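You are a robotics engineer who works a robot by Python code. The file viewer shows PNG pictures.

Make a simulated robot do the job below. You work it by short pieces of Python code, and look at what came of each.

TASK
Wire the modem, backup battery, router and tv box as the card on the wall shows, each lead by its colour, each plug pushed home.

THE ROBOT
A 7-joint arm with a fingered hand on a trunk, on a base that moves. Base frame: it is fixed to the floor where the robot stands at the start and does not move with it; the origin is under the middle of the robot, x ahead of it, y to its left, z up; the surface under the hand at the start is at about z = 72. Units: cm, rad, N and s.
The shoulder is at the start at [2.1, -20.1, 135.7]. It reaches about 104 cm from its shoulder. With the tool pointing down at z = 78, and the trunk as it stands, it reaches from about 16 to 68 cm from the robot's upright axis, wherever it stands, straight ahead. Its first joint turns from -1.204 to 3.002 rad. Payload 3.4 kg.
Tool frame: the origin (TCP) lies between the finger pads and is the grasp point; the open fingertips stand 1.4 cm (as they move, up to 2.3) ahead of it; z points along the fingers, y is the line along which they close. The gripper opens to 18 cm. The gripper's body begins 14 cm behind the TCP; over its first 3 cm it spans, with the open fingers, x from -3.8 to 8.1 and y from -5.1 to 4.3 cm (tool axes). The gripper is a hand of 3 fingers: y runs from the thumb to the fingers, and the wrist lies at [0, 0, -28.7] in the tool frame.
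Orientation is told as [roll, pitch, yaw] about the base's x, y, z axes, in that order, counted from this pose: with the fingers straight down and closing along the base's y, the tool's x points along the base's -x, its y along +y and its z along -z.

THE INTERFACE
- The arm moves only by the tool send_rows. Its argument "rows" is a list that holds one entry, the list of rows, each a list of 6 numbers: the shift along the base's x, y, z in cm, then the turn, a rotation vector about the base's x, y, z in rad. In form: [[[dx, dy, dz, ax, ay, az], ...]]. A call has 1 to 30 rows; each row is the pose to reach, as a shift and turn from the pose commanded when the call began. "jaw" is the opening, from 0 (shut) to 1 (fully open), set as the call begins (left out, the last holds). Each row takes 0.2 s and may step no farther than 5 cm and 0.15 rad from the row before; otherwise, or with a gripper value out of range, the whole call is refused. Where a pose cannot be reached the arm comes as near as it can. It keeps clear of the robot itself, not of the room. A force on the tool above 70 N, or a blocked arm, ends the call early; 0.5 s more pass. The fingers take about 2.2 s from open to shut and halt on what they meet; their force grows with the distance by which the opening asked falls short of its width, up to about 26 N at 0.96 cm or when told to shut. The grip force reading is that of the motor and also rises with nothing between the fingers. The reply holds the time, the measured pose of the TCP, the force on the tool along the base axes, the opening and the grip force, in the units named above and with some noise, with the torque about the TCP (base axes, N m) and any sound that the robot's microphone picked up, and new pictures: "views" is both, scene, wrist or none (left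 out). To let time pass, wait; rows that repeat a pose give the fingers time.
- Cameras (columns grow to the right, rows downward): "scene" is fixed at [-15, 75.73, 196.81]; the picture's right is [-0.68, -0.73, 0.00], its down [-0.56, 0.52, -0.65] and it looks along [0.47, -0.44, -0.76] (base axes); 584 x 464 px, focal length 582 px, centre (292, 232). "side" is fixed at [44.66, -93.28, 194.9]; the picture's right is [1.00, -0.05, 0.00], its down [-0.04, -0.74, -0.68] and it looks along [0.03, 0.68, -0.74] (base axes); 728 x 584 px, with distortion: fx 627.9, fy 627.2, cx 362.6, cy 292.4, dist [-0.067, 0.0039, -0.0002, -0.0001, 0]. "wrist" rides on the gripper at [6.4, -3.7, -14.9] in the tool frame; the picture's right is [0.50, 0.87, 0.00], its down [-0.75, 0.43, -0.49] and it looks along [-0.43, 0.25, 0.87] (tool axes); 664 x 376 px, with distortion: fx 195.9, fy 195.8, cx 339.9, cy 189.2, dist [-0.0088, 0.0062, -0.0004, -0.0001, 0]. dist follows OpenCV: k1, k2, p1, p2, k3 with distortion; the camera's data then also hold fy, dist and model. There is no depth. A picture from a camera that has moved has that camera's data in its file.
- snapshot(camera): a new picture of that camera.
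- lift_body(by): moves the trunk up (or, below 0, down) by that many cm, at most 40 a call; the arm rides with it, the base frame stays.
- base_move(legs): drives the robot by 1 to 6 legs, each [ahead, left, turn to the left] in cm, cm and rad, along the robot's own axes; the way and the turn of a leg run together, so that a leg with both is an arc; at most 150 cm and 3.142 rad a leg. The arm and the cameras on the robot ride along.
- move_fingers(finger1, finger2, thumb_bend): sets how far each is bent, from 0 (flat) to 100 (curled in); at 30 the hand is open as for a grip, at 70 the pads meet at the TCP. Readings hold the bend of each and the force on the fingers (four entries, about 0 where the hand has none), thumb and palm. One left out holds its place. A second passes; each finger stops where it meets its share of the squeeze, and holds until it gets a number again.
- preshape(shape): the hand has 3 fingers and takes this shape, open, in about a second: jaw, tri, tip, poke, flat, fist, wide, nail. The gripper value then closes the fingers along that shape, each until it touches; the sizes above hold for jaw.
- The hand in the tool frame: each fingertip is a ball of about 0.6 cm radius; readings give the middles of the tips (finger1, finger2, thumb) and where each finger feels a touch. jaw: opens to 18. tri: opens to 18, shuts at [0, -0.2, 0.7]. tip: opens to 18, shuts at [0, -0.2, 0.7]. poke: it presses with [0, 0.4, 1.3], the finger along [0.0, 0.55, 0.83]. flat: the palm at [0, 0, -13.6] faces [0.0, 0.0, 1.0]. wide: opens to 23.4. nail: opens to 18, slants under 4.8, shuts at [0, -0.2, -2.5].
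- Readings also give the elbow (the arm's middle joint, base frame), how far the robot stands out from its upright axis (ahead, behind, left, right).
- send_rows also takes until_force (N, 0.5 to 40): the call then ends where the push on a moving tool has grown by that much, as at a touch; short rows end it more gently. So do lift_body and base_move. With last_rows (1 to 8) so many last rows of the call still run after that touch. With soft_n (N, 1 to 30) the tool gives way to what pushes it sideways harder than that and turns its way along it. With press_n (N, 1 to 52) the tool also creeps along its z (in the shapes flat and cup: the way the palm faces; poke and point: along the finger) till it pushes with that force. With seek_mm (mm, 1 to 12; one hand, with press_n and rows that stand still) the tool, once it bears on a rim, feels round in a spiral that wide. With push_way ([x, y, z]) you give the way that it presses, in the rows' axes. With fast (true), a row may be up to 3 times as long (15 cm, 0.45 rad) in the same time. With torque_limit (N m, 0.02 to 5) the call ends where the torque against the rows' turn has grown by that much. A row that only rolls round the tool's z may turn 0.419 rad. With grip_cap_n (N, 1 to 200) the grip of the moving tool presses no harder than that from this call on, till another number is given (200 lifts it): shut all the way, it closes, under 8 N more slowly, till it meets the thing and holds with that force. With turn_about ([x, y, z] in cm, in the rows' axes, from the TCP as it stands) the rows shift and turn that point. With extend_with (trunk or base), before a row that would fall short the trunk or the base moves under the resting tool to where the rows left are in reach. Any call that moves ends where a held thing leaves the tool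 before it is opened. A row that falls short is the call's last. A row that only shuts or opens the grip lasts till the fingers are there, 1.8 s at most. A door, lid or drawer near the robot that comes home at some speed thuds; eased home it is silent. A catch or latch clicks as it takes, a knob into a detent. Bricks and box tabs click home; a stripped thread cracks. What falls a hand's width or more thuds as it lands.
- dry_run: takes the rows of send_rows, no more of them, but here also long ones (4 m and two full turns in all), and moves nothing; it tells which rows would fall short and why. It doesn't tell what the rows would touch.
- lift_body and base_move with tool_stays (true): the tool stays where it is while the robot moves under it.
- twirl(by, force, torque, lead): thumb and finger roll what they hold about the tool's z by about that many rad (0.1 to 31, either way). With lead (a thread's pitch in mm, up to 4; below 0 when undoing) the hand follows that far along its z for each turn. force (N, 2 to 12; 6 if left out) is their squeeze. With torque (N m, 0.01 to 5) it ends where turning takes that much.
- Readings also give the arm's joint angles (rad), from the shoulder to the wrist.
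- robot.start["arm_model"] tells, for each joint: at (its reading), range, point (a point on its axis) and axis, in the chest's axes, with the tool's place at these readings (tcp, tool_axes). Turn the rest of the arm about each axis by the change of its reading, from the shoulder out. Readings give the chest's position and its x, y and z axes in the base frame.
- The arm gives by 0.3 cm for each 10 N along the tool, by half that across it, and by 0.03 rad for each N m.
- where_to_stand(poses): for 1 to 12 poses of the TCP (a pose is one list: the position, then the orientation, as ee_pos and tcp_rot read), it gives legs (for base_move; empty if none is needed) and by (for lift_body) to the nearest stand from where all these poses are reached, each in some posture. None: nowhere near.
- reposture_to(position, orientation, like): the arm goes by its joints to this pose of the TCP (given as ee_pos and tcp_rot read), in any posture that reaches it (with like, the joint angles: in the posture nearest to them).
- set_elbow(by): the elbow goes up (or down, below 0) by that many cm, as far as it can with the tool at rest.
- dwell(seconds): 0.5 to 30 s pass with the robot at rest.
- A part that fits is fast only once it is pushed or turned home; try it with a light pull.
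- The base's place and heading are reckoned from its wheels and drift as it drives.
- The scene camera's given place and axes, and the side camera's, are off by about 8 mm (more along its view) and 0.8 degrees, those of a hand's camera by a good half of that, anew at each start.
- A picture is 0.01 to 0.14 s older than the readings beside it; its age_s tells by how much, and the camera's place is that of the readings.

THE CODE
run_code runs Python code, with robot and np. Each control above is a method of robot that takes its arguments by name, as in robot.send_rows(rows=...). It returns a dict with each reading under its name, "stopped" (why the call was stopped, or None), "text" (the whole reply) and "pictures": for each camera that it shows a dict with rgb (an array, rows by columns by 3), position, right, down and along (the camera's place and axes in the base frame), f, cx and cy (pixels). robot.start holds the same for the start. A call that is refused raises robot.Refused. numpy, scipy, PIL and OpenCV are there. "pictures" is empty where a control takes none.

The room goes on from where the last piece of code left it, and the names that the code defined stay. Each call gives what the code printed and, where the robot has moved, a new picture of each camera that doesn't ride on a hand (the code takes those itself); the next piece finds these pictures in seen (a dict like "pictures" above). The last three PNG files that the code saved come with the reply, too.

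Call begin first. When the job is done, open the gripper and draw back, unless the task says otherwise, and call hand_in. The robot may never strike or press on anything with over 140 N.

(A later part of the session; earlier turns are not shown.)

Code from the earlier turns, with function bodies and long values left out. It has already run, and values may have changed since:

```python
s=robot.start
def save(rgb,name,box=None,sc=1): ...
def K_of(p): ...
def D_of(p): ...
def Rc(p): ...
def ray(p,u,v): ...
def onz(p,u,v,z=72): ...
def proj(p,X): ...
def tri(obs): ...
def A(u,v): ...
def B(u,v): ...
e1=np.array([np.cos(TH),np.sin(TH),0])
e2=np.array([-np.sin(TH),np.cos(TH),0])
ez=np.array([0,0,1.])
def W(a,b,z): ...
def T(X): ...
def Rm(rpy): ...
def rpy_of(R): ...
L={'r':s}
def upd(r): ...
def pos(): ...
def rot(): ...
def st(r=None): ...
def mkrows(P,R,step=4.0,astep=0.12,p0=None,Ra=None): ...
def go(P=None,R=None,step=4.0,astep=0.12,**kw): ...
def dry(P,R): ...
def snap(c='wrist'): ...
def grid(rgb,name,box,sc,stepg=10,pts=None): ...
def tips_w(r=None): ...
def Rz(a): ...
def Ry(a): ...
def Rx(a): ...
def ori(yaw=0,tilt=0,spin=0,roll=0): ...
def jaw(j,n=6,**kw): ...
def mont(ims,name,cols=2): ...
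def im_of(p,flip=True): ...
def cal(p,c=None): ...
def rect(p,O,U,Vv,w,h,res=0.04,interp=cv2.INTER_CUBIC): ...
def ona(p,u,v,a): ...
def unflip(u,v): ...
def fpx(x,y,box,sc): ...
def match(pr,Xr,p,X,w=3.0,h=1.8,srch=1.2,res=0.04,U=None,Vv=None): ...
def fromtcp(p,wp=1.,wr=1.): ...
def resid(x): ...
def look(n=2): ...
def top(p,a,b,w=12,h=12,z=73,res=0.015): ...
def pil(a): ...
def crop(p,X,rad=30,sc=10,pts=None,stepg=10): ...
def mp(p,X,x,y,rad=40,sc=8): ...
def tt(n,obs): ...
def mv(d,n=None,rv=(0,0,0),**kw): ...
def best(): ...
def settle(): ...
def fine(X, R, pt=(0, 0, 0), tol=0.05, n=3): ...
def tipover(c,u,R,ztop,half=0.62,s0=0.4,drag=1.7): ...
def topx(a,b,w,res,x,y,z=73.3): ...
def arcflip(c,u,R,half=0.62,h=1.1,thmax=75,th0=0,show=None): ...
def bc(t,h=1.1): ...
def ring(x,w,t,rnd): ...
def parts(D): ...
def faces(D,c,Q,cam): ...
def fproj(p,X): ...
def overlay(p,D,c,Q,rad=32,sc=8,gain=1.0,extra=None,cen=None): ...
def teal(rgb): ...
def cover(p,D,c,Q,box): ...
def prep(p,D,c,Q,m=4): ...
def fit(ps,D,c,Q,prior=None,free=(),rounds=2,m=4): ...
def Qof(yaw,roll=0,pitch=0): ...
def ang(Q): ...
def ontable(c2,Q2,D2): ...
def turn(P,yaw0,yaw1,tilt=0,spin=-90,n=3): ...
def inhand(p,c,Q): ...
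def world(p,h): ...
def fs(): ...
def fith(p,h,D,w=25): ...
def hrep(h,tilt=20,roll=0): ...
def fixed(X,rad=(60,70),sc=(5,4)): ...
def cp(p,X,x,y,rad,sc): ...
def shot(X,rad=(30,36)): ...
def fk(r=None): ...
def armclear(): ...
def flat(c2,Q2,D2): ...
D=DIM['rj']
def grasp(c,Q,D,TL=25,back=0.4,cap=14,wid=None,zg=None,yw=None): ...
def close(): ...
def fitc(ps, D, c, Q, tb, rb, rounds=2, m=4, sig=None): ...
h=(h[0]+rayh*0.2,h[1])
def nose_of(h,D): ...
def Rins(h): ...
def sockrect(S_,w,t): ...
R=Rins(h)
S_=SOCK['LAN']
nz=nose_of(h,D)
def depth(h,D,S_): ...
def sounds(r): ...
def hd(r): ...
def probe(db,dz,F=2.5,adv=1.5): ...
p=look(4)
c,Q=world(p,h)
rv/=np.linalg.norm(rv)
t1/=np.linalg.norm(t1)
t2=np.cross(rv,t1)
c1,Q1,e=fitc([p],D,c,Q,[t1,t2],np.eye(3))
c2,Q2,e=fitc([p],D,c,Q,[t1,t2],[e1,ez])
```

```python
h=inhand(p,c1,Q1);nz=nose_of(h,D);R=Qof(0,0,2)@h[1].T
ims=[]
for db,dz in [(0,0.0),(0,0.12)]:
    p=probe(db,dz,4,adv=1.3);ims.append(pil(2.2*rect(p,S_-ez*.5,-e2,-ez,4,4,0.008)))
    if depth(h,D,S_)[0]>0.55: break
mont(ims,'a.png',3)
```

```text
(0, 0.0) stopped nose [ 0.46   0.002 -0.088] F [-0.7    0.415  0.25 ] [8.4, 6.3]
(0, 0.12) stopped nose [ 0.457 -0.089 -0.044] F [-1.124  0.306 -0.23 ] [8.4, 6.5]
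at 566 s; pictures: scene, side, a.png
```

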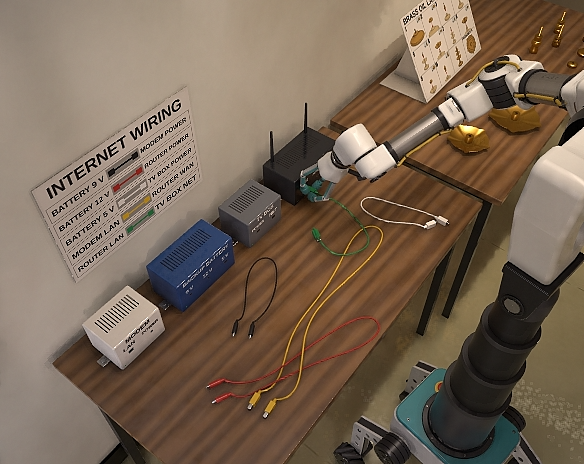

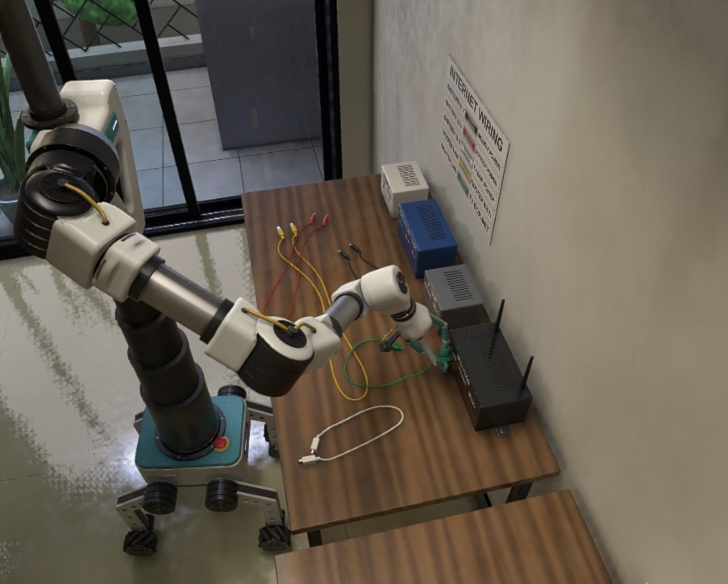

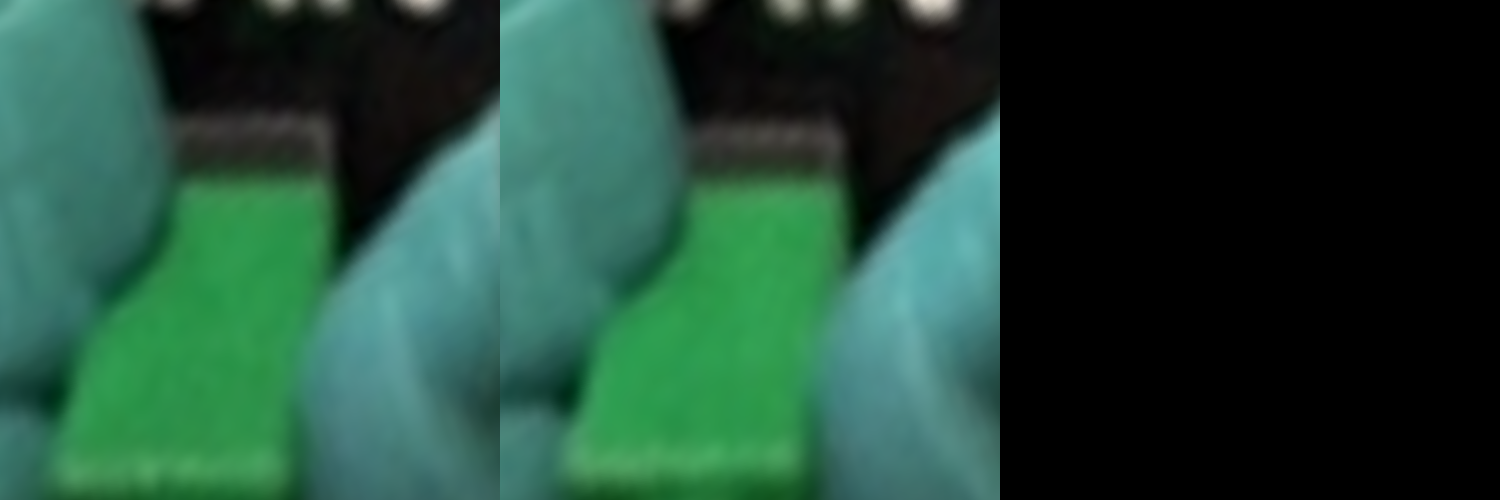

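```python
ims=[]
for k in range(6):
    r=mv(e1*0.2,2);hd(r);p=look(1);print('nose',T(p['Pt']+p['Rt']@nz-S_),end=' ');fs();ims.append(pil(2.2*rect(p,S_-ez*.5,-e2,-ez,4,4,0.01)))
    if -T(L['r']['mean force'])[0]>11: break
mont(ims,'a.png',3)
```

```text
| None
nose [ 0.533 -0.061  0.07 ] ff [8.7, 6.9, 0.0] gf 15.2 tips [[0.76, 0.25, 0.71], [-0.5, 0.48, 0.75], [0.03, -1.97, 0.88]] touch [[0.7, -0.05, 0.86], [-0.48, 0.09, 0.9], [-0.01, -1.56, 0.84]] F [-3.658  0.794 -0.23 ]
 | None
nose [ 0.67  -0.117 -0.   ] ff [8.4, 7.0, 0.0] gf 15.0 tips [[0.77, 0.29, 0.68], [-0.5, 0.48, 0.75], [-0.1, -1.99, 1.01]] touch [[0.67, -0.13, 0.82], [-0.51, 0.12, 0.9], [0.09, -1.59, 0.86]] F [-5.298  0.113 -0.43 ]
 | None
nose [ 0.755 -0.146  0.022] ff [8.6, 7.2, 0.0] gf 15.5 tips [[0.77, 0.29, 0.68], [-0.39, 0.41, 0.7], [-0.1, -1.99, 1.01]] touch [[0.79, -0.14, 0.78], [-0.52, 0.07, 0.89], [0.1, -1.65, 0.86]] F [-6.596  0.297 -0.67 ]
 | None
nose [ 0.945 -0.073 -0.025] ff [8.4, 7.3, 0.1] gf 15.1 tips [[0.92, 0.2, 0.77], [-0.39, 0.41, 0.7], [-0.1, -1.99, 1.01]] touch [[0.74, -0.12, 0.77], [-0.34, -0.04, 0.91], [-0.03, -1.69, 0.91]] F [-9.018  0.431 -0.25 ]
 | None
nose [ 1.006 -0.1   -0.014] ff [8.4, 7.4, 0.1] gf 14.6 tips [[0.92, 0.2, 0.77], [-0.29, 0.4, 0.77], [-0.1, -1.99, 1.01]] touch [[0.79, -0.11, 0.79], [-0.44, 0.03, 0.83], [0.01, -1.63, 0.91]] F [-10.42    0.247  -0.01 ]
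 | None
nose [ 1.051 -0.106 -0.041] ff [8.4, 8.2, 0.0] gf 15.6 tips [[0.92, 0.2, 0.77], [-0.29, 0.4, 0.77], [-0.1, -1.99, 1.01]] touch [[0.93, -0.13, 0.81], [-0.4, 0.02, 0.83], [0.02, -1.65, 0.86]] F [-13.36   -0.087   0.62 ]
at 576 s; pictures: scene, side, a.png
```

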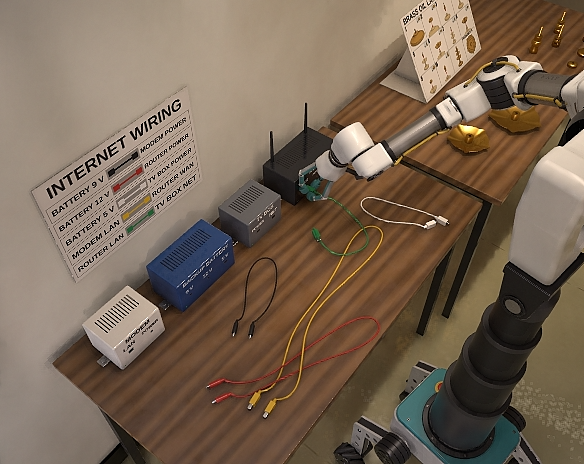

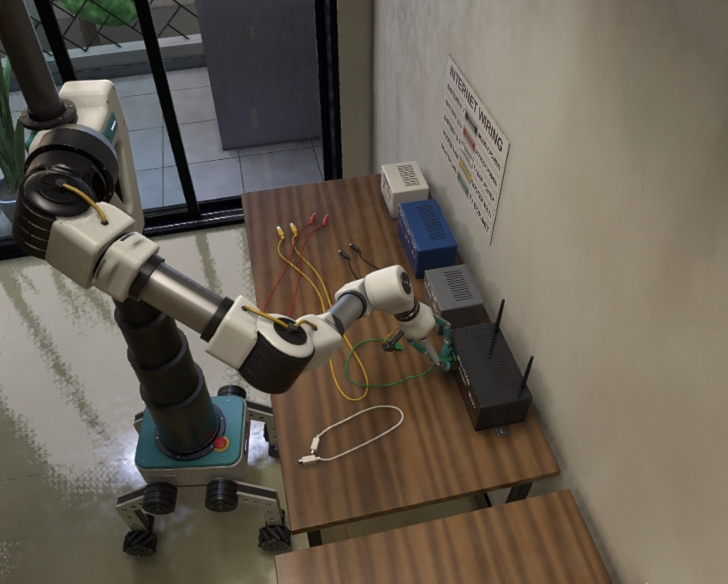

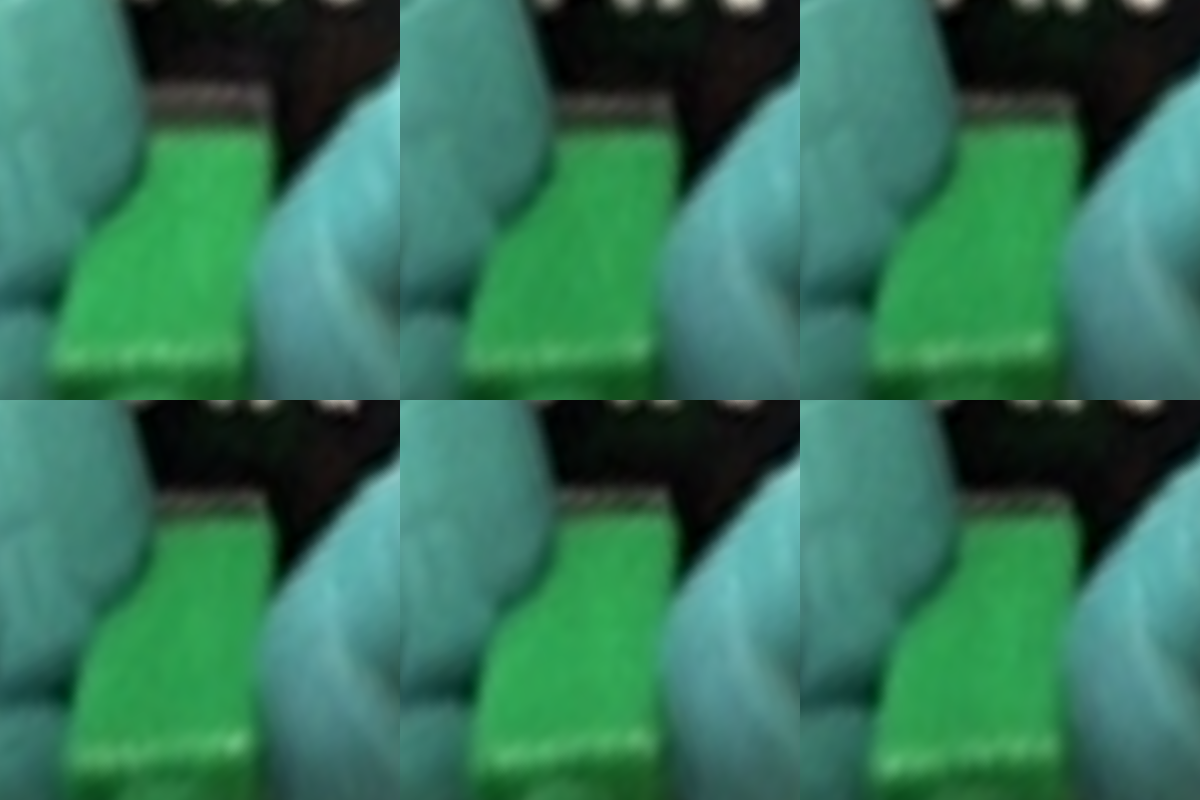

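```python
def relax(tol=0.8):
    for k in range(6):
        F=np.array(upd(robot.dwell(seconds=0.6))['mean force'])
        if np.linalg.norm(F)<tol: break
        mv(F*0.05,2)
    print('relaxed',T(F))
relax()
upd(robot.move_fingers(thumb_bend=60,finger1=68,finger2=68));settle();fs()
mv(-e1*1.0+ez*2.5,4);upd(robot.move_fingers(thumb_bend=50,finger1=50,finger2=50))
go(S_+W(-6,0,5),ori(0,15,-30));p1=look(3)
go(S_+W(-6,-4,5),ori(50,25,-30));p2=look(3);armclear()
c,Q,e=fitc([p1,p2],D,S_-e1*1.8,Qof(0),np.eye(3),np.eye(3));print(T(c-S_),ang(Q),e,'gap',-T(c-S_)[0]-D['L']/2)
mont([overlay(q,D,c,Q,28,10,2.0,[sockrect(S_,1.4,1.0)]) for q in (p1,p2)]+[crop(dict(q,rgb=q['rgb']*2.2),c,28,10) for q in (p1,p2)],'a.png')
```

```text
relaxed [-0.358 -0.547  0.31 ]
ff [0.2, 2.5, 0.1] gf 1.6 tips [[0.98, 0.48, 0.66], [-0.61, 0.63, 0.48], [0.03, -3.41, 0.84]] touch [None, [-3.72, 1.99, -1.8], None] F [-1.247  0.063 -0.47 ]
arm clear: table 30.7 wall 24.0 elbow [ 24.163 -46.392 123.234]
[-2.018 -0.172 -0.051] [5.841 0.562 1.443] 7.739751096379198 gap 0.6683579310856915
at 594 s; pictures: scene, side, a.png
```

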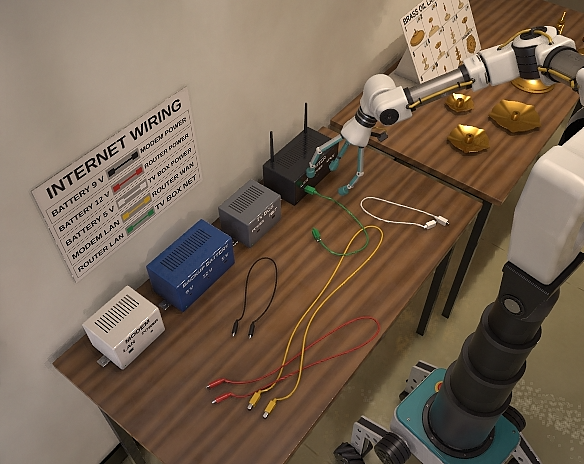

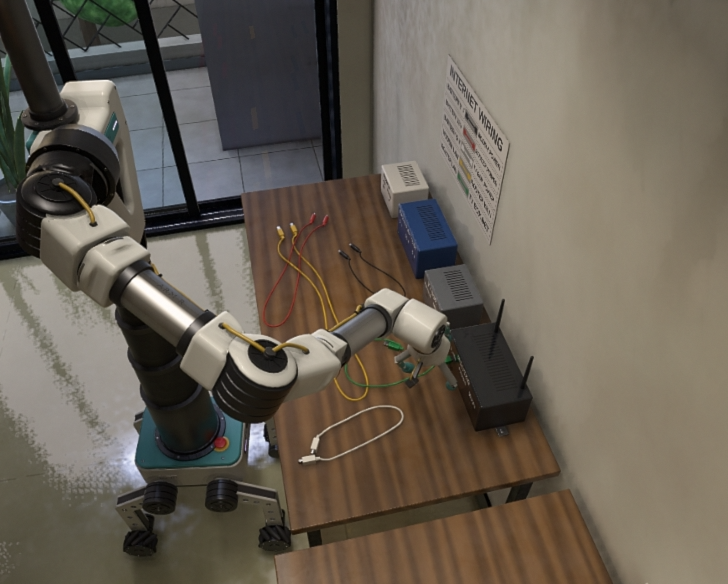

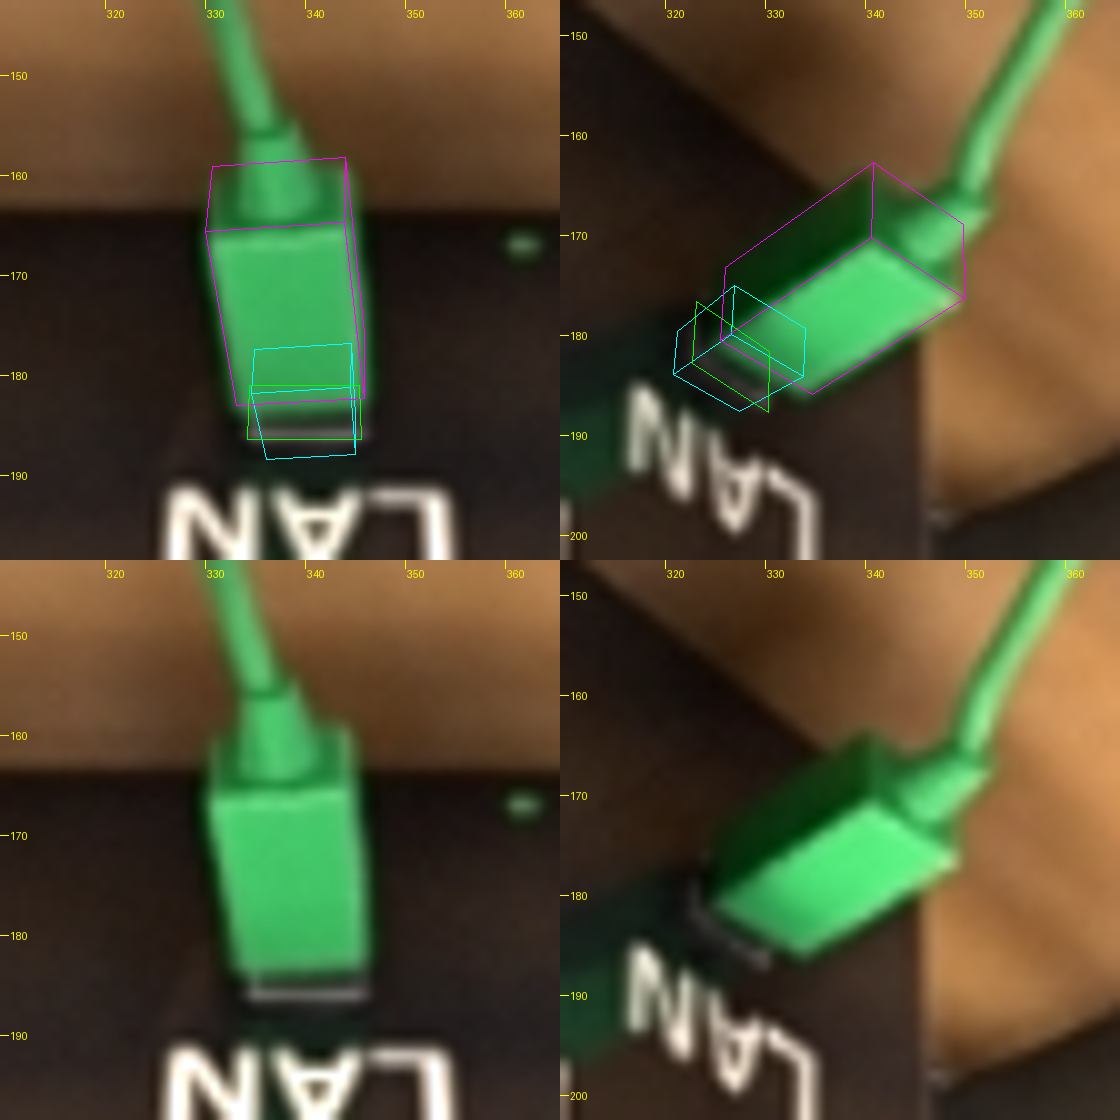

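```python
def regrip(c,D,S_,TL=45,cap=30,back=0.3,yaw=0):
    R=ori(yaw,TL,0);PB=np.array([0,-0.35-D['w']/2,0.78]);X=c-e1*back
    go(X+W(-3,0,4)-R@PB,R,step=2)
    upd(robot.move_fingers(finger1=68,finger2=68,thumb_bend=59));settle()
    X=X-e2*0.05
    go(X-R[:,2]*2.2-R@PB,R,step=1);fine(X-R[:,2]*2.2,R,PB,n=2)
    r=mv(R[:,2]*2.2,11,until_force=2,grip_cap_n=cap);print(r['stopped'],fine(X,R,PB,n=1));pa=look(1);fs()
    return pa
pa=regrip(c,D,S_);armclear()
mont([overlay(pa,D,c,Q,32,10,2.0,[sockrect(S_,1.4,1.0)])],'a.png',1)
```

```text
None [ 0.016 -0.014  0.001]
ff [0.0, 0.0, 0.0] gf 0.1 tips [[0.91, 0.57, 0.69], [-0.98, 0.62, 0.74], [0.02, -3.17, 0.66]] touch None F [-0.007 -0.334 -0.22 ]
arm clear: table 14.6 wall 33.8 elbow [ 19.229 -39.924 109.96 ]
at 606 s; pictures: scene, side, a.png
```

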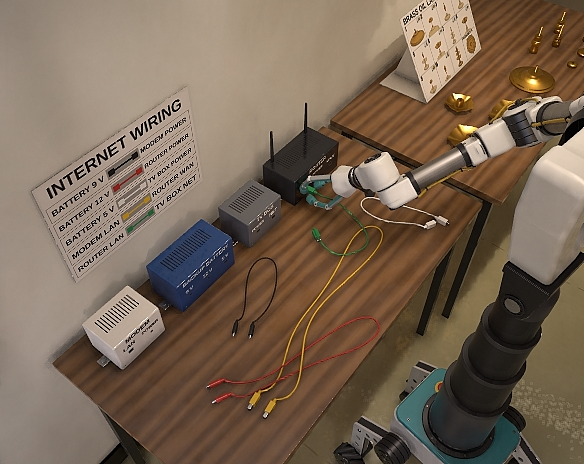

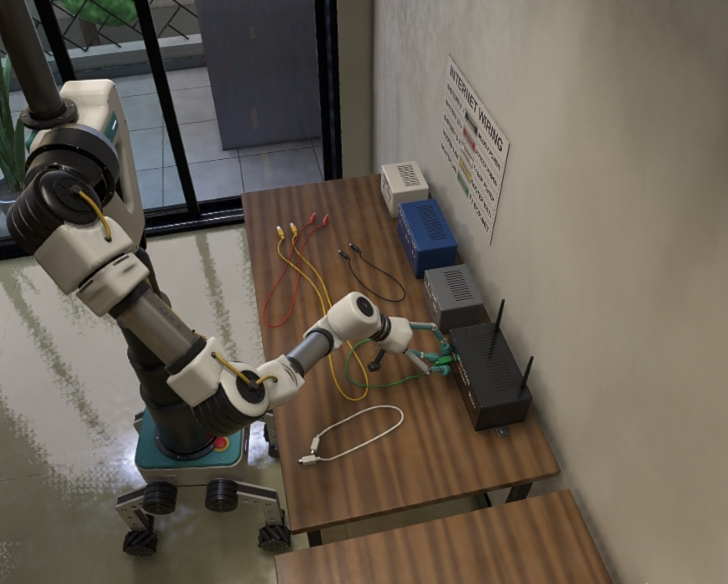

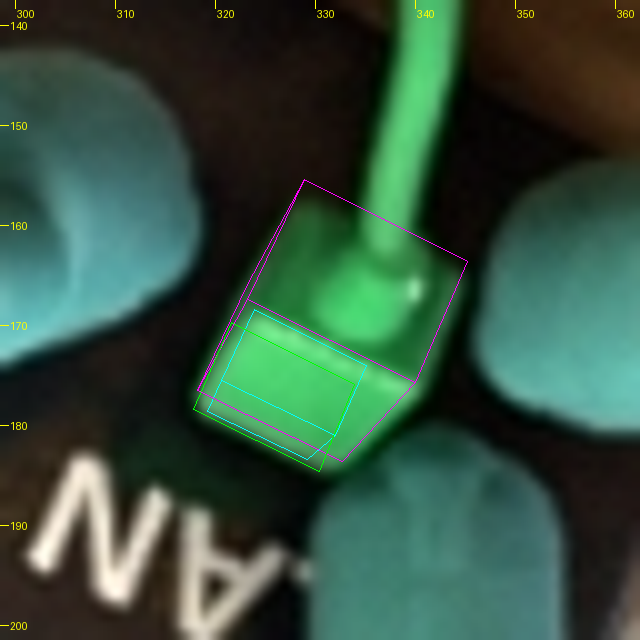

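```python
mv(ez*0.1-e2*0.1,2)
upd(robot.move_fingers(finger1=70,finger2=70,thumb_bend=73));settle();fs();relax(1.2);fs()
P0=best()[0];ims=[]
for k in range(12):
    r=mv(e1*0.2,2);sounds(r);p=look(1);F=T(L['r']['mean force']);print('adv',T(p['Pt']-P0),end=' ');fs()
    if k%2==1: ims.append(crop(dict(p,rgb=p['rgb']*2),S_-e1*1.5,25,8))
    if -F[0]>17: break
ims.append(crop(dict(p,rgb=p['rgb']*2),S_-e1*1.5,25,8))
mont(ims,'a.png',3);print(r['text'])
```

```text
ff [6.3, 6.6, 0.0] gf 12.8 tips [[0.62, 0.26, 0.81], [-0.46, 0.23, 0.8], [0.03, -2.14, 0.91]] touch [[0.51, -0.08, 0.81], [-0.62, -0.17, 0.84], [0.02, -1.69, 0.98]] F [-1.555 -0.015  0.81 ]
relaxed [-0.828  0.143  0.56 ]
ff [6.3, 6.8, 0.0] gf 12.3 tips [[0.51, 0.27, 0.7], [-0.46, 0.23, 0.8], [0.03, -2.14, 0.91]] touch [[0.53, -0.11, 0.78], [-0.57, -0.11, 0.98], [0.0, -1.68, 1.01]] F [-0.828  0.143  0.56 ]
adv [ 0.026 -0.011 -0.003] ff [6.3, 7.2, 0.0] gf 13.4 tips [[0.69, 0.16, 0.78], [-0.46, 0.23, 0.8], [0.03, -2.14, 0.91]] touch [[0.61, -0.1, 0.75], [-0.5, -0.1, 0.95], [0.02, -1.75, 0.98]] F [-2.49  0.39  0.9 ]
adv [ 0.113  0.116 -0.011] ff [6.3, 6.6, 0.0] gf 13.2 tips [[0.69, 0.16, 0.78], [-0.47, 0.31, 0.7], [0.03, -2.14, 0.91]] touch [[0.71, -0.2, 0.76], [-0.5, -0.14, 0.79], [0.08, -1.78, 1.04]] F [-5.584 -0.781  1.68 ]
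adv [ 0.15   0.044 -0.056] ff [6.6, 7.7, 0.0] gf 13.8 tips [[0.69, 0.16, 0.78], [-0.33, 0.25, 0.55], [0.03, -2.14, 0.91]] touch [[0.73, -0.18, 0.76], [-0.53, -0.07, 0.91], [-0.04, -1.79, 0.96]] F [-8.756 -0.223  2.43 ]
adv [0.217 0.058 0.026] ff [6.7, 7.6, 0.0] gf 13.3 tips [[0.81, 0.26, 0.77], [-0.33, 0.25, 0.55], [0.03, -2.14, 0.91]] touch [[0.73, -0.31, 0.85], [-0.41, -0.07, 0.93], [-0.02, -1.84, 1.02]] F [-10.353  -0.424   1.02 ]
adv [0.836 0.102 0.097] ff [7.0, 6.5, 0.0] gf 12.4 tips [[0.85, 0.19, 0.88], [-0.15, 0.34, 0.59], [0.04, -1.84, 0.96]] touch [[0.76, -0.19, 0.82], [-0.14, -0.15, 0.89], [0.02, -1.72, 0.99]] F [-1.676  0.929  1.44 ]
adv [ 0.89   0.022 -0.124] ff [4.5, 8.9, 0.0] gf 12.0 tips [[1.02, 0.21, 0.83], [-0.86, 0.5, 0.89], [0.0, -1.65, 0.92]] touch [[1.22, 0.24, 0.38], [-0.85, 0.15, 0.88], [-0.01, -1.38, 0.89]] F [-4.413 -0.577 -0.16 ]
adv [ 1.059 -0.126 -0.132] ff [4.4, 9.1, 0.1] gf 10.8 tips [[1.1, 0.17, 0.81], [-0.7, 0.51, 0.93], [0.07, -1.74, 0.93]] touch [[1.16, 0.21, 0.39], [-0.72, 0.11, 0.89], [-0.06, -1.39, 0.85]] F [-8.462 -0.578  0.31 ]
adv [ 1.036 -0.032 -0.071] ff [3.9, 9.5, 0.1] gf 12.6 tips [[1.1, 0.17, 0.81], [-0.7, 0.51, 0.93], [0.07, -1.74, 0.93]] touch [[1.23, 0.21, 0.35], [-0.75, 0.1, 0.95], [-0.04, -1.41, 0.93]] F [-11.248  -0.259   0.12 ]
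adv [ 1.316 -0.016 -0.11 ] ff [5.5, 12.0, 0.1] gf 13.4 tips [[1.05, 0.11, 0.62], [-0.49, 0.45, 0.83], [0.02, -1.65, 0.89]] touch [[1.2, 0.13, 0.4], [-0.82, 0.38, 0.81], [-0.01, -1.41, 0.91]] F [-10.188  -0.757  -0.29 ]
adv [ 1.324 -0.036 -0.052] ff [5.7, 13.4, 0.1] gf 14.9 tips [[1.05, 0.11, 0.62], [-0.44, 0.46, 0.8], [0.02, -1.65, 0.89]] touch [[1.2, 0.04, 0.35], [-0.79, 0.39, 0.77], [-0.01, -1.37, 0.87]] F [-12.931   0.103   0.38 ]
adv [ 1.313  0.009 -0.038] ff [5.4, 14.9, 0.1] gf 15.2 tips [[1.17, 0.02, 0.69], [-0.44, 0.46, 0.8], [0.02, -1.65, 0.89]] touch [[1.33, 0.08, 0.34], [-0.79, 0.42, 0.79], [0.02, -1.41, 0.86]] F [-16.167   0.347   1.03 ]
adv [ 1.532 -0.044 -0.067] ff [6.1, 19.8, 0.1] gf 17.7 tips [[1.08, 0.0, 0.71], [-0.24, 0.58, 0.64], [-0.03, -1.68, 0.86]] touch [[1.33, 0.11, 0.36], [-0.92, 0.53, 0.67], [0.03, -1.45, 0.87]] F [-17.627  -1.055   1.84 ]
time_s: 633.5
ee_pos: [68.06, -6.09, 77.08]
tcp_rot: [0.006, -0.782, 0.164]
force: [-15.6, -3.2, 0.1]
wrist_torque: [-0.07, -0.05, -0.01]
gripper_width: 0.49
gripper_force: 14.5
shape: fingers
bend: [69.0, 70.0, 67.0]
finger forces: [4.1, 14.7, 0.0, 0.1, 10.4, 0.1]
fingertips: [[1.14, 0.06, 0.69], [-0.27, 0.59, 0.55], [0.03, -1.61, 0.93]]
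touch: [[1.31, 0.28, 0.25], [-0.93, 0.69, 0.58], [-0.1, -1.38, 0.99]]
joint angles: [0.761, 0.492, -1.562, 1.412, -0.017, -0.801, -0.117]
elbow: [26.55, -35.44, 110.06]
joints allow a turn about the tool's z of: [4.712, -3.84]
trunk travel left (down, up): [-46.3, 7.9]
robot x, y, heading: [0.03, 0.1, 0.002]
stands out: [70.0, 25.6, 23.9, 43.2]
chest position: [0.21, -0.5, 135.82]
chest axes: [[1.0, -0.0001, -0.0041], [0.0001, 1.0, 0.0044], [0.0041, -0.0044, 1.0]]
at 635 s; pictures: scene, side, a.png
```

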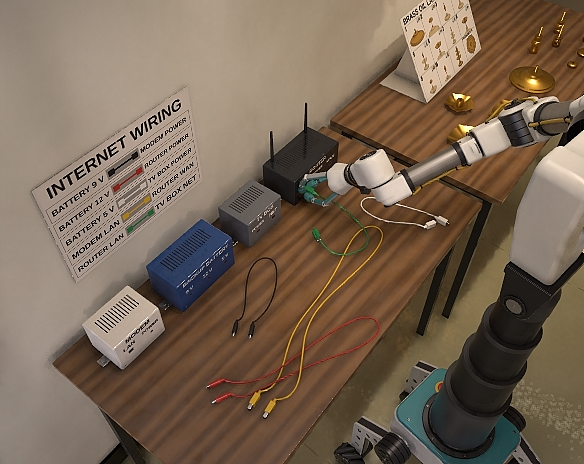

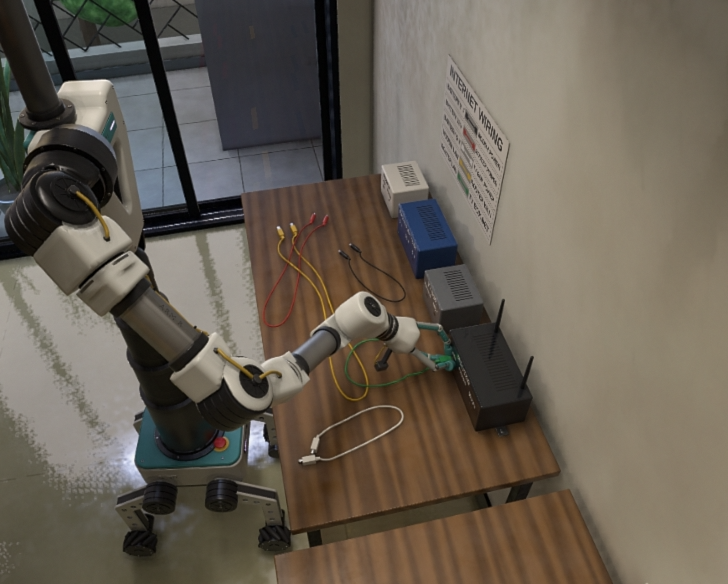

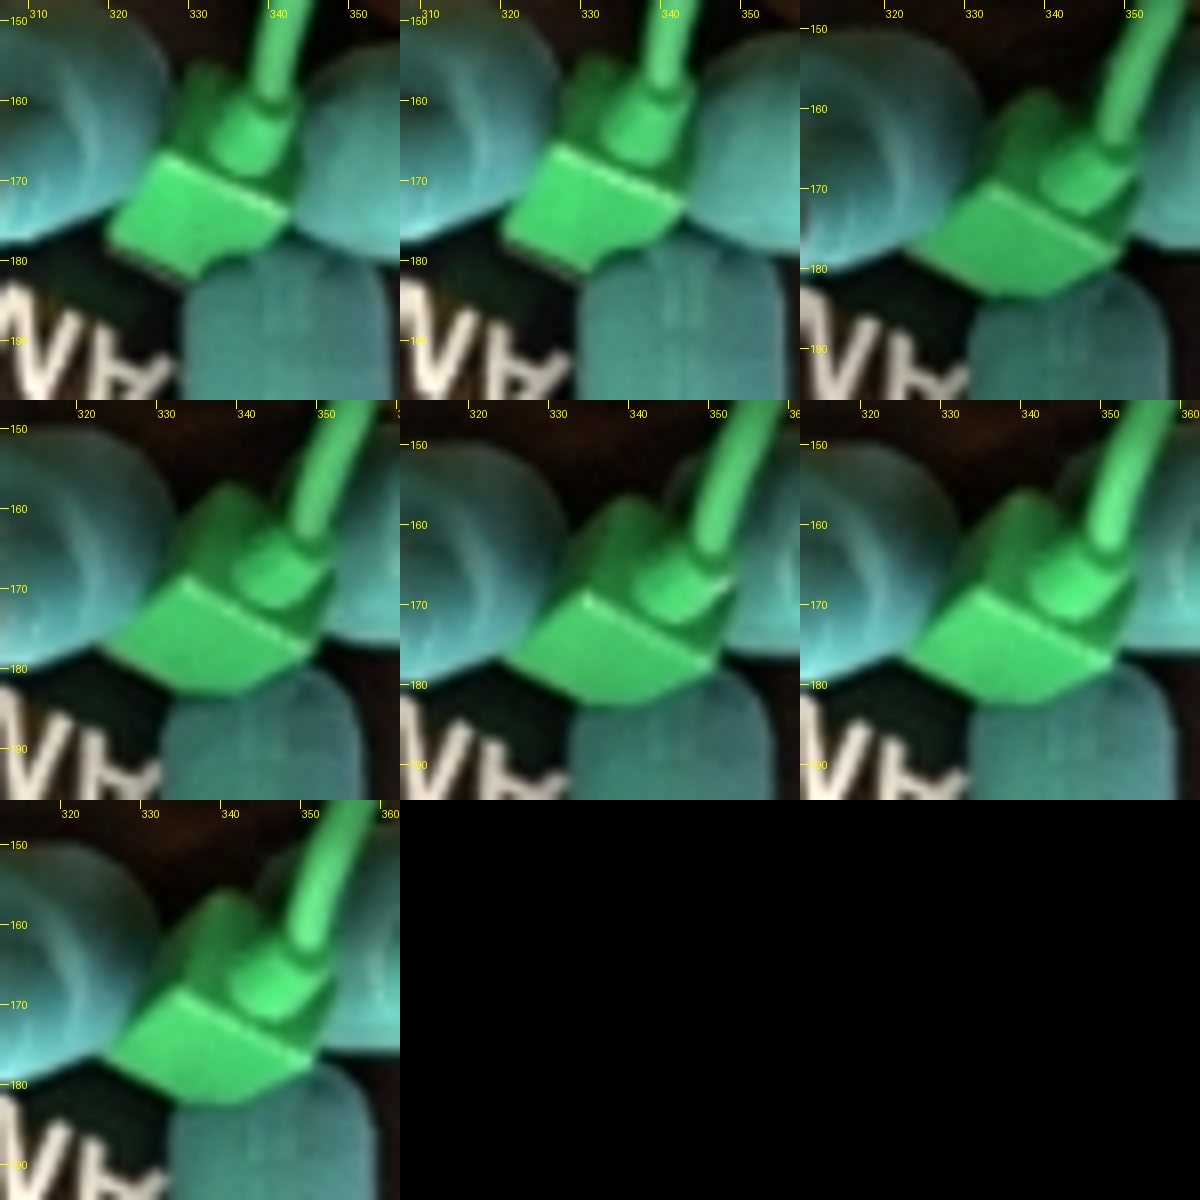

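```python
mv(-e1*0.7,4);relax()
upd(robot.move_fingers(thumb_bend=59,finger1=66,finger2=69));settle();fs()
mv(-e1*0.5+e2*0.3,2);mv(-rot()[:,2]*3,4);upd(robot.move_fingers(thumb_bend=50,finger1=50,finger2=50))
def inspect(S_,D,name='a.png',gain=2.0,c0=None):
    go(S_+W(-6,0,5),ori(0,15,-30));p1=look(3)
    go(S_+W(-3.5,-2,6),ori(50,10,-30));p2=look(3)
    c,Q,e=fitc([p1,p2],D,S_-e1*1.7 if c0 is None else c0,Qof(0),np.eye(3),np.eye(3) if not D['round'] else [e2,ez]);print(T(c-S_),ang(Q),e,'gap %.2f'%(-T(c+Q[:,0]*D['L']/2-S_)[0]))
    mont([overlay(q,D,c,Q,28,9,gain,[sockrect(S_,1.4,1.0)]) for q in (p1,p2)]+[crop(dict(q,rgb=q['rgb']*gain),c,28,9) for q in (p1,p2)],name)
    return c,Q,p1,p2
c,Q,p1,p2=inspect(S_,D)
```

```text
relaxed [-1.071  0.906  0.13 ]
ff [0.3, 7.1, 0.0] gf 3.5 tips [[1.48, 0.52, 0.83], [-0.69, 0.51, 0.76], [-0.01, -3.52, 0.82]] touch [[1.28, -0.04, 0.64], [-1.03, 0.3, 0.75], None] F [-4.034  4.32  -1.27 ]
[-1.884 -0.089 -0.086] [2.711 1.651 2.025] 8.977718312306532 gap 0.54
at 660 s; pictures: scene, side, a.png
```

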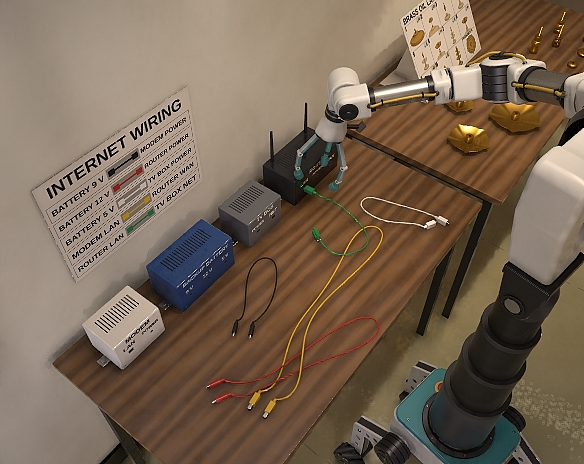

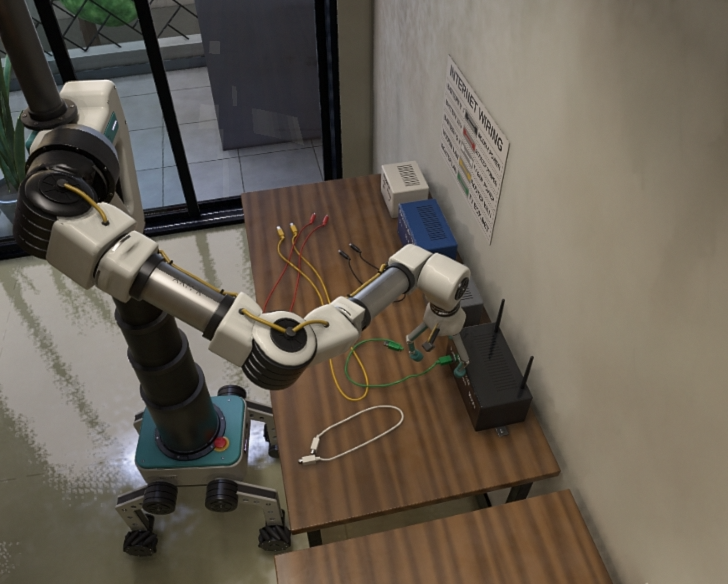

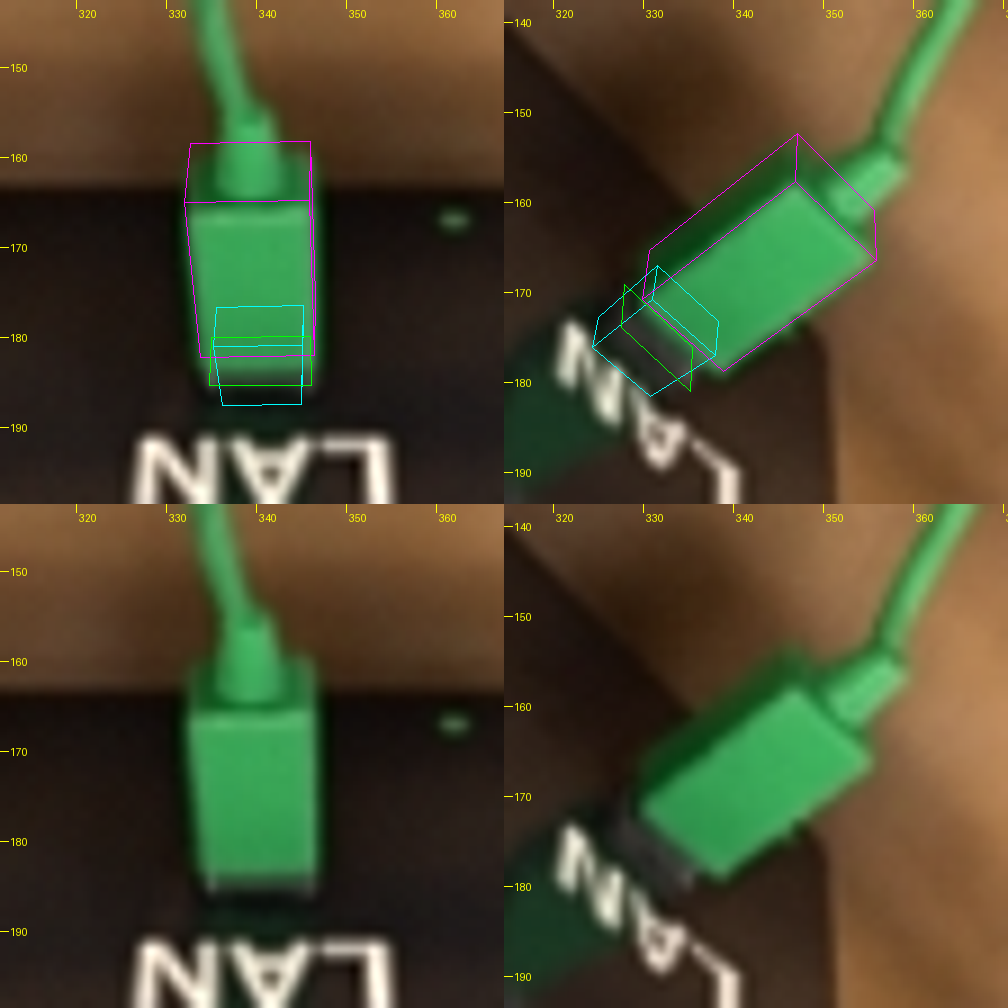

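```python
KNOWN=set(s.keys())|{'mean force','touch',"joints allow a turn about the tool's z of",'taken'}
LOG=[]
def upd(r):
    if 'ee_pos' in r: L['r']=r
    ex={k:v for k,v in r.items() if k not in KNOWN}
    head=r['text'].split('time_s')[0].strip()
    if ex: print('** EXTRA',ex)
    if head and 'force on the tool changed' not in head: print('** TEXT',head[:400])
    LOG.append(r['text'])
    return r
def vshape():
    upd(robot.preshape(shape='nail'));jaw(0.25,10);upd(robot.move_fingers(finger1=62,finger2=62));upd(robot.move_fingers(finger1=68,finger2=68));settle();print(L['r']['fingertips'])
go(S_+W(-9,0,8),ori(0,15,-40));vshape()
PV=np.array([0,0.56,0.72]);R=ori(0,30,-90)
rear=c-Q[:,0]*D['L']/2;X=rear-e1*1.05;X[2]=S_[2]
go(X+ez*3.5-R@PV,R,step=2);fine(X+ez*2,R,PV,n=2);r=mv(-ez*2,10,until_force=1.5);print(r['stopped'],fine(X,R,PV,n=1));p=look();fs();armclear()
mont([overlay(p,D,c,Q,36,10,2.0,[sockrect(S_,1.4,1.0)])],'a.png',1)
```

```text
[[0.96, 0.56, 0.77], [-1.01, 0.57, 0.66], [-0.03, -2.94, -2.61]]
None [-0.163 -0.075  0.02 ]
ff [0.1, 0.1, 0.1] gf 0.1 tips [[0.96, 0.56, 0.77], [-1.01, 0.57, 0.66], [-0.03, -2.94, -2.61]] touch None F [-0.007 -0.039 -0.12 ]
arm clear: table 21.7 wall 30.1 elbow [ 17.183 -37.208 106.55 ]
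at 680 s; pictures: scene, side, a.png
```

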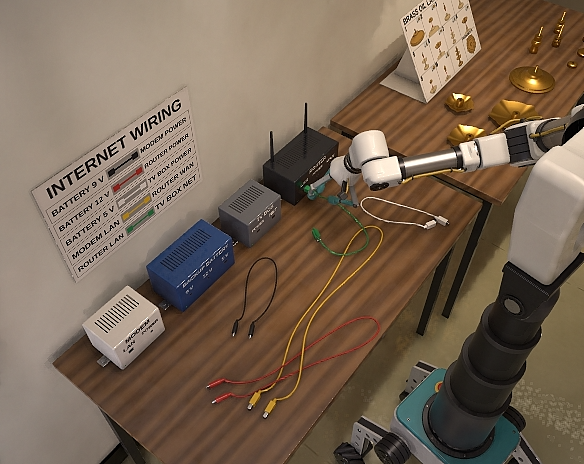

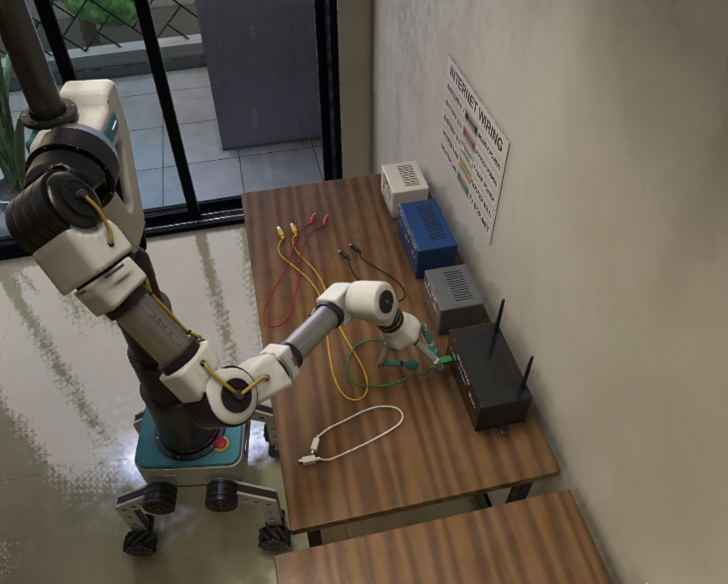

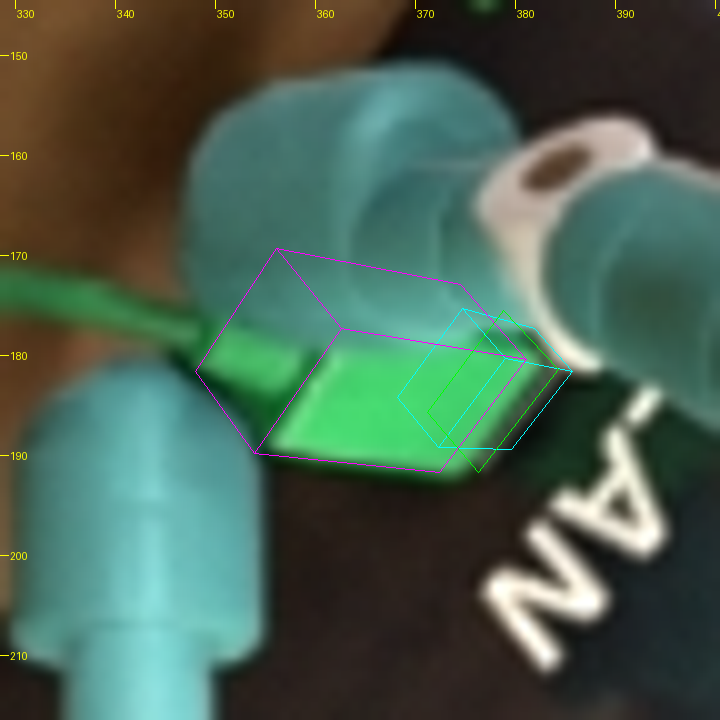

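```python
def vpush(S_,Fmax=20,n=20,step=0.2,pics=True):
    ims=[];F=np.zeros(3)
    for k in range(n):
        corr=np.clip(F[1:]*0.04,-.08,.08)*(np.abs(F[1:])>0.4)
        r=mv(e1*step+e2*corr[0]+ez*corr[1],2);r=upd(robot.dwell(seconds=0.6));F=T(r['mean force'])
        P,Rt=best();tm=P+Rt@np.mean(r['fingertips'][:2],0)
        print('tips',T(tm-S_),'F',F,'ff',r['finger forces'][:2],'x',r['fingertips'][0][0],r['fingertips'][1][0])
        if -F[0]>Fmax: break
    return
vpush(S_,18);p=look();fs()
mont([overlay(p,D,c,Q,36,10,2.0,[sockrect(S_,1.4,1.0)])],'a.png',1)
```

```text
tips [-4.142 -0.181  0.033] F [-0.117  0.203 -0.45 ] ff [0.2, 0.1] x 0.96 -1.01
tips [-3.9   -0.162  0.046] F [ 0.324  0.644 -0.52 ] ff [0.2, 0.1] x 0.96 -1.01
tips [-3.953 -0.164  0.022] F [-2.806  0.85   0.35 ] ff [3.7, 0.1] x 0.87 -1.01
tips [-3.824 -0.184 -0.038] F [-4.108  0.953  0.   ] ff [4.5, 0.0] x 1.04 -1.01
tips [-3.708  0.179  0.076] F [-6.281 -0.762  0.31 ] ff [4.6, 2.7] x 1.27 -0.48
tips [-3.656  0.345  0.069] F [-8.309 -0.046 -0.05 ] ff [5.8, 3.7] x 1.22 -0.48
tips [-3.698  0.302  0.141] F [-9.783 -0.117  0.11 ] ff [6.8, 4.0] x 1.29 -0.44
tips [-3.755  0.408  0.035] F [-11.506   0.303   0.13 ] ff [7.7, 4.8] x 1.37 -0.45
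** EXTRA {'heard': 'snap'}
tips [-3.375 -0.186 -0.214] F [-9.915  3.996  2.69 ] ff [12.4, 0.2] x 0.84 -1.11
** EXTRA {'stopped in row 1': 'the held thing left the tool; the commanded pose is now the measured one'}
tips [-3.37   0.043 -0.082] F [-8.923  1.866  1.99 ] ff [6.3, 1.3] x 0.95 -0.73
tips [-3.163 -0.356 -0.211] F [-6.309  0.197  0.83 ] ff [6.6, 0.1] x 0.42 -1.76
tips [-3.452  0.07  -0.436] F [-9.31   3.851  0.8  ] ff [15.3, 1.6] x 0.45 -1.09
tips [-3.383  0.048 -0.362] F [-12.436   3.792   2.14 ] ff [16.7, 1.8] x 0.55 -1.09
tips [-3.362  0.036 -0.301] F [-14.397   2.781   1.12 ] ff [17.2, 2.2] x 0.44 -1.06
tips [-3.382 -0.023 -0.399] F [-15.165   2.213   0.64 ] ff [17.5, 2.5] x 0.4 -1.13
tips [-3.327  0.278 -0.342] F [-16.783   2.3     2.44 ] ff [18.3, 3.0] x 0.41 -1.07
tips [-3.395  0.304 -0.376] F [-15.785   0.088  -0.19 ] ff [12.2, 4.1] x 0.81 -0.79
tips [-3.289  0.373 -0.375] F [-17.816  -1.976  -1.27 ] ff [14.1, 4.9] x 0.98 -0.76
tips [-3.307  0.372 -0.555] F [-20.33   -2.019   0.21 ] ff [15.4, 5.6] x 1.01 -0.77
ff [15.5, 5.6, 0.0] gf 10.4 tips [[1.01, -0.44, 0.28], [-0.77, -0.66, 0.49], [-0.03, -2.94, -2.61]] touch [[0.83, -0.07, 0.99], [-0.62, -0.2, 0.66], None] F [-20.445  -2.507   0.26 ]
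at 707 s; pictures: scene, side, a.png
```

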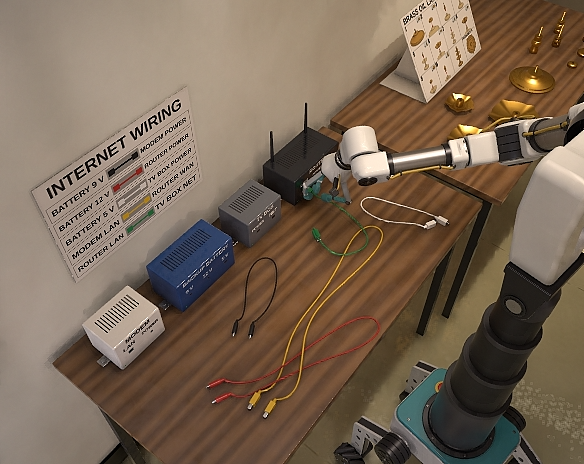

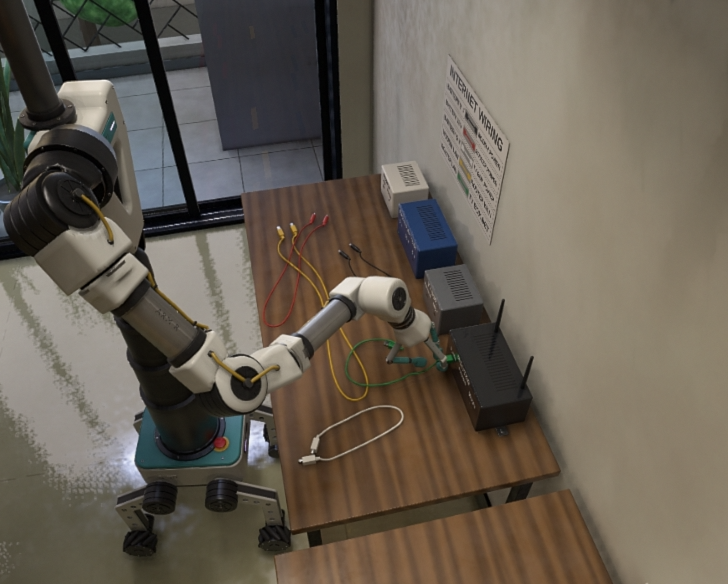

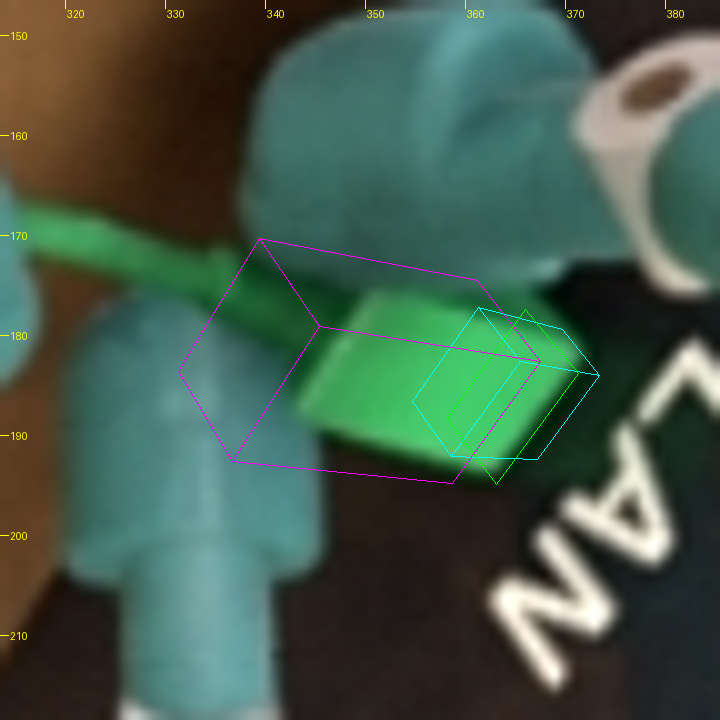

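```python
mv(-e1*1.2,6);mv(-e1*2.0,6);settle();fs();mv(ez*3.5,4)
upd(robot.move_fingers(finger1=50,finger2=50,thumb_bend=50))
c,Q,p1,p2=inspect(S_,D,c0=S_-e1*1.4)
```

```text
** EXTRA {'stopped in row 6': 'the held thing left the tool; the commanded pose is now the measured one'}
** EXTRA {'stopped in row 6': 'the held thing left the tool; the commanded pose is now the measured one'}
ff [0.1, 0.0, 0.0] gf 0.0 tips [[1.04, 0.61, 0.75], [-0.43, -0.12, 0.57], [-0.03, -2.94, -2.61]] touch None F [ 0.313 -0.186  0.27 ]
[-1.503 -0.025 -0.063] [ 2.816 -1.698  3.975] 12.59793006895564 gap 0.16
at 721 s; pictures: scene, side, a.png
```

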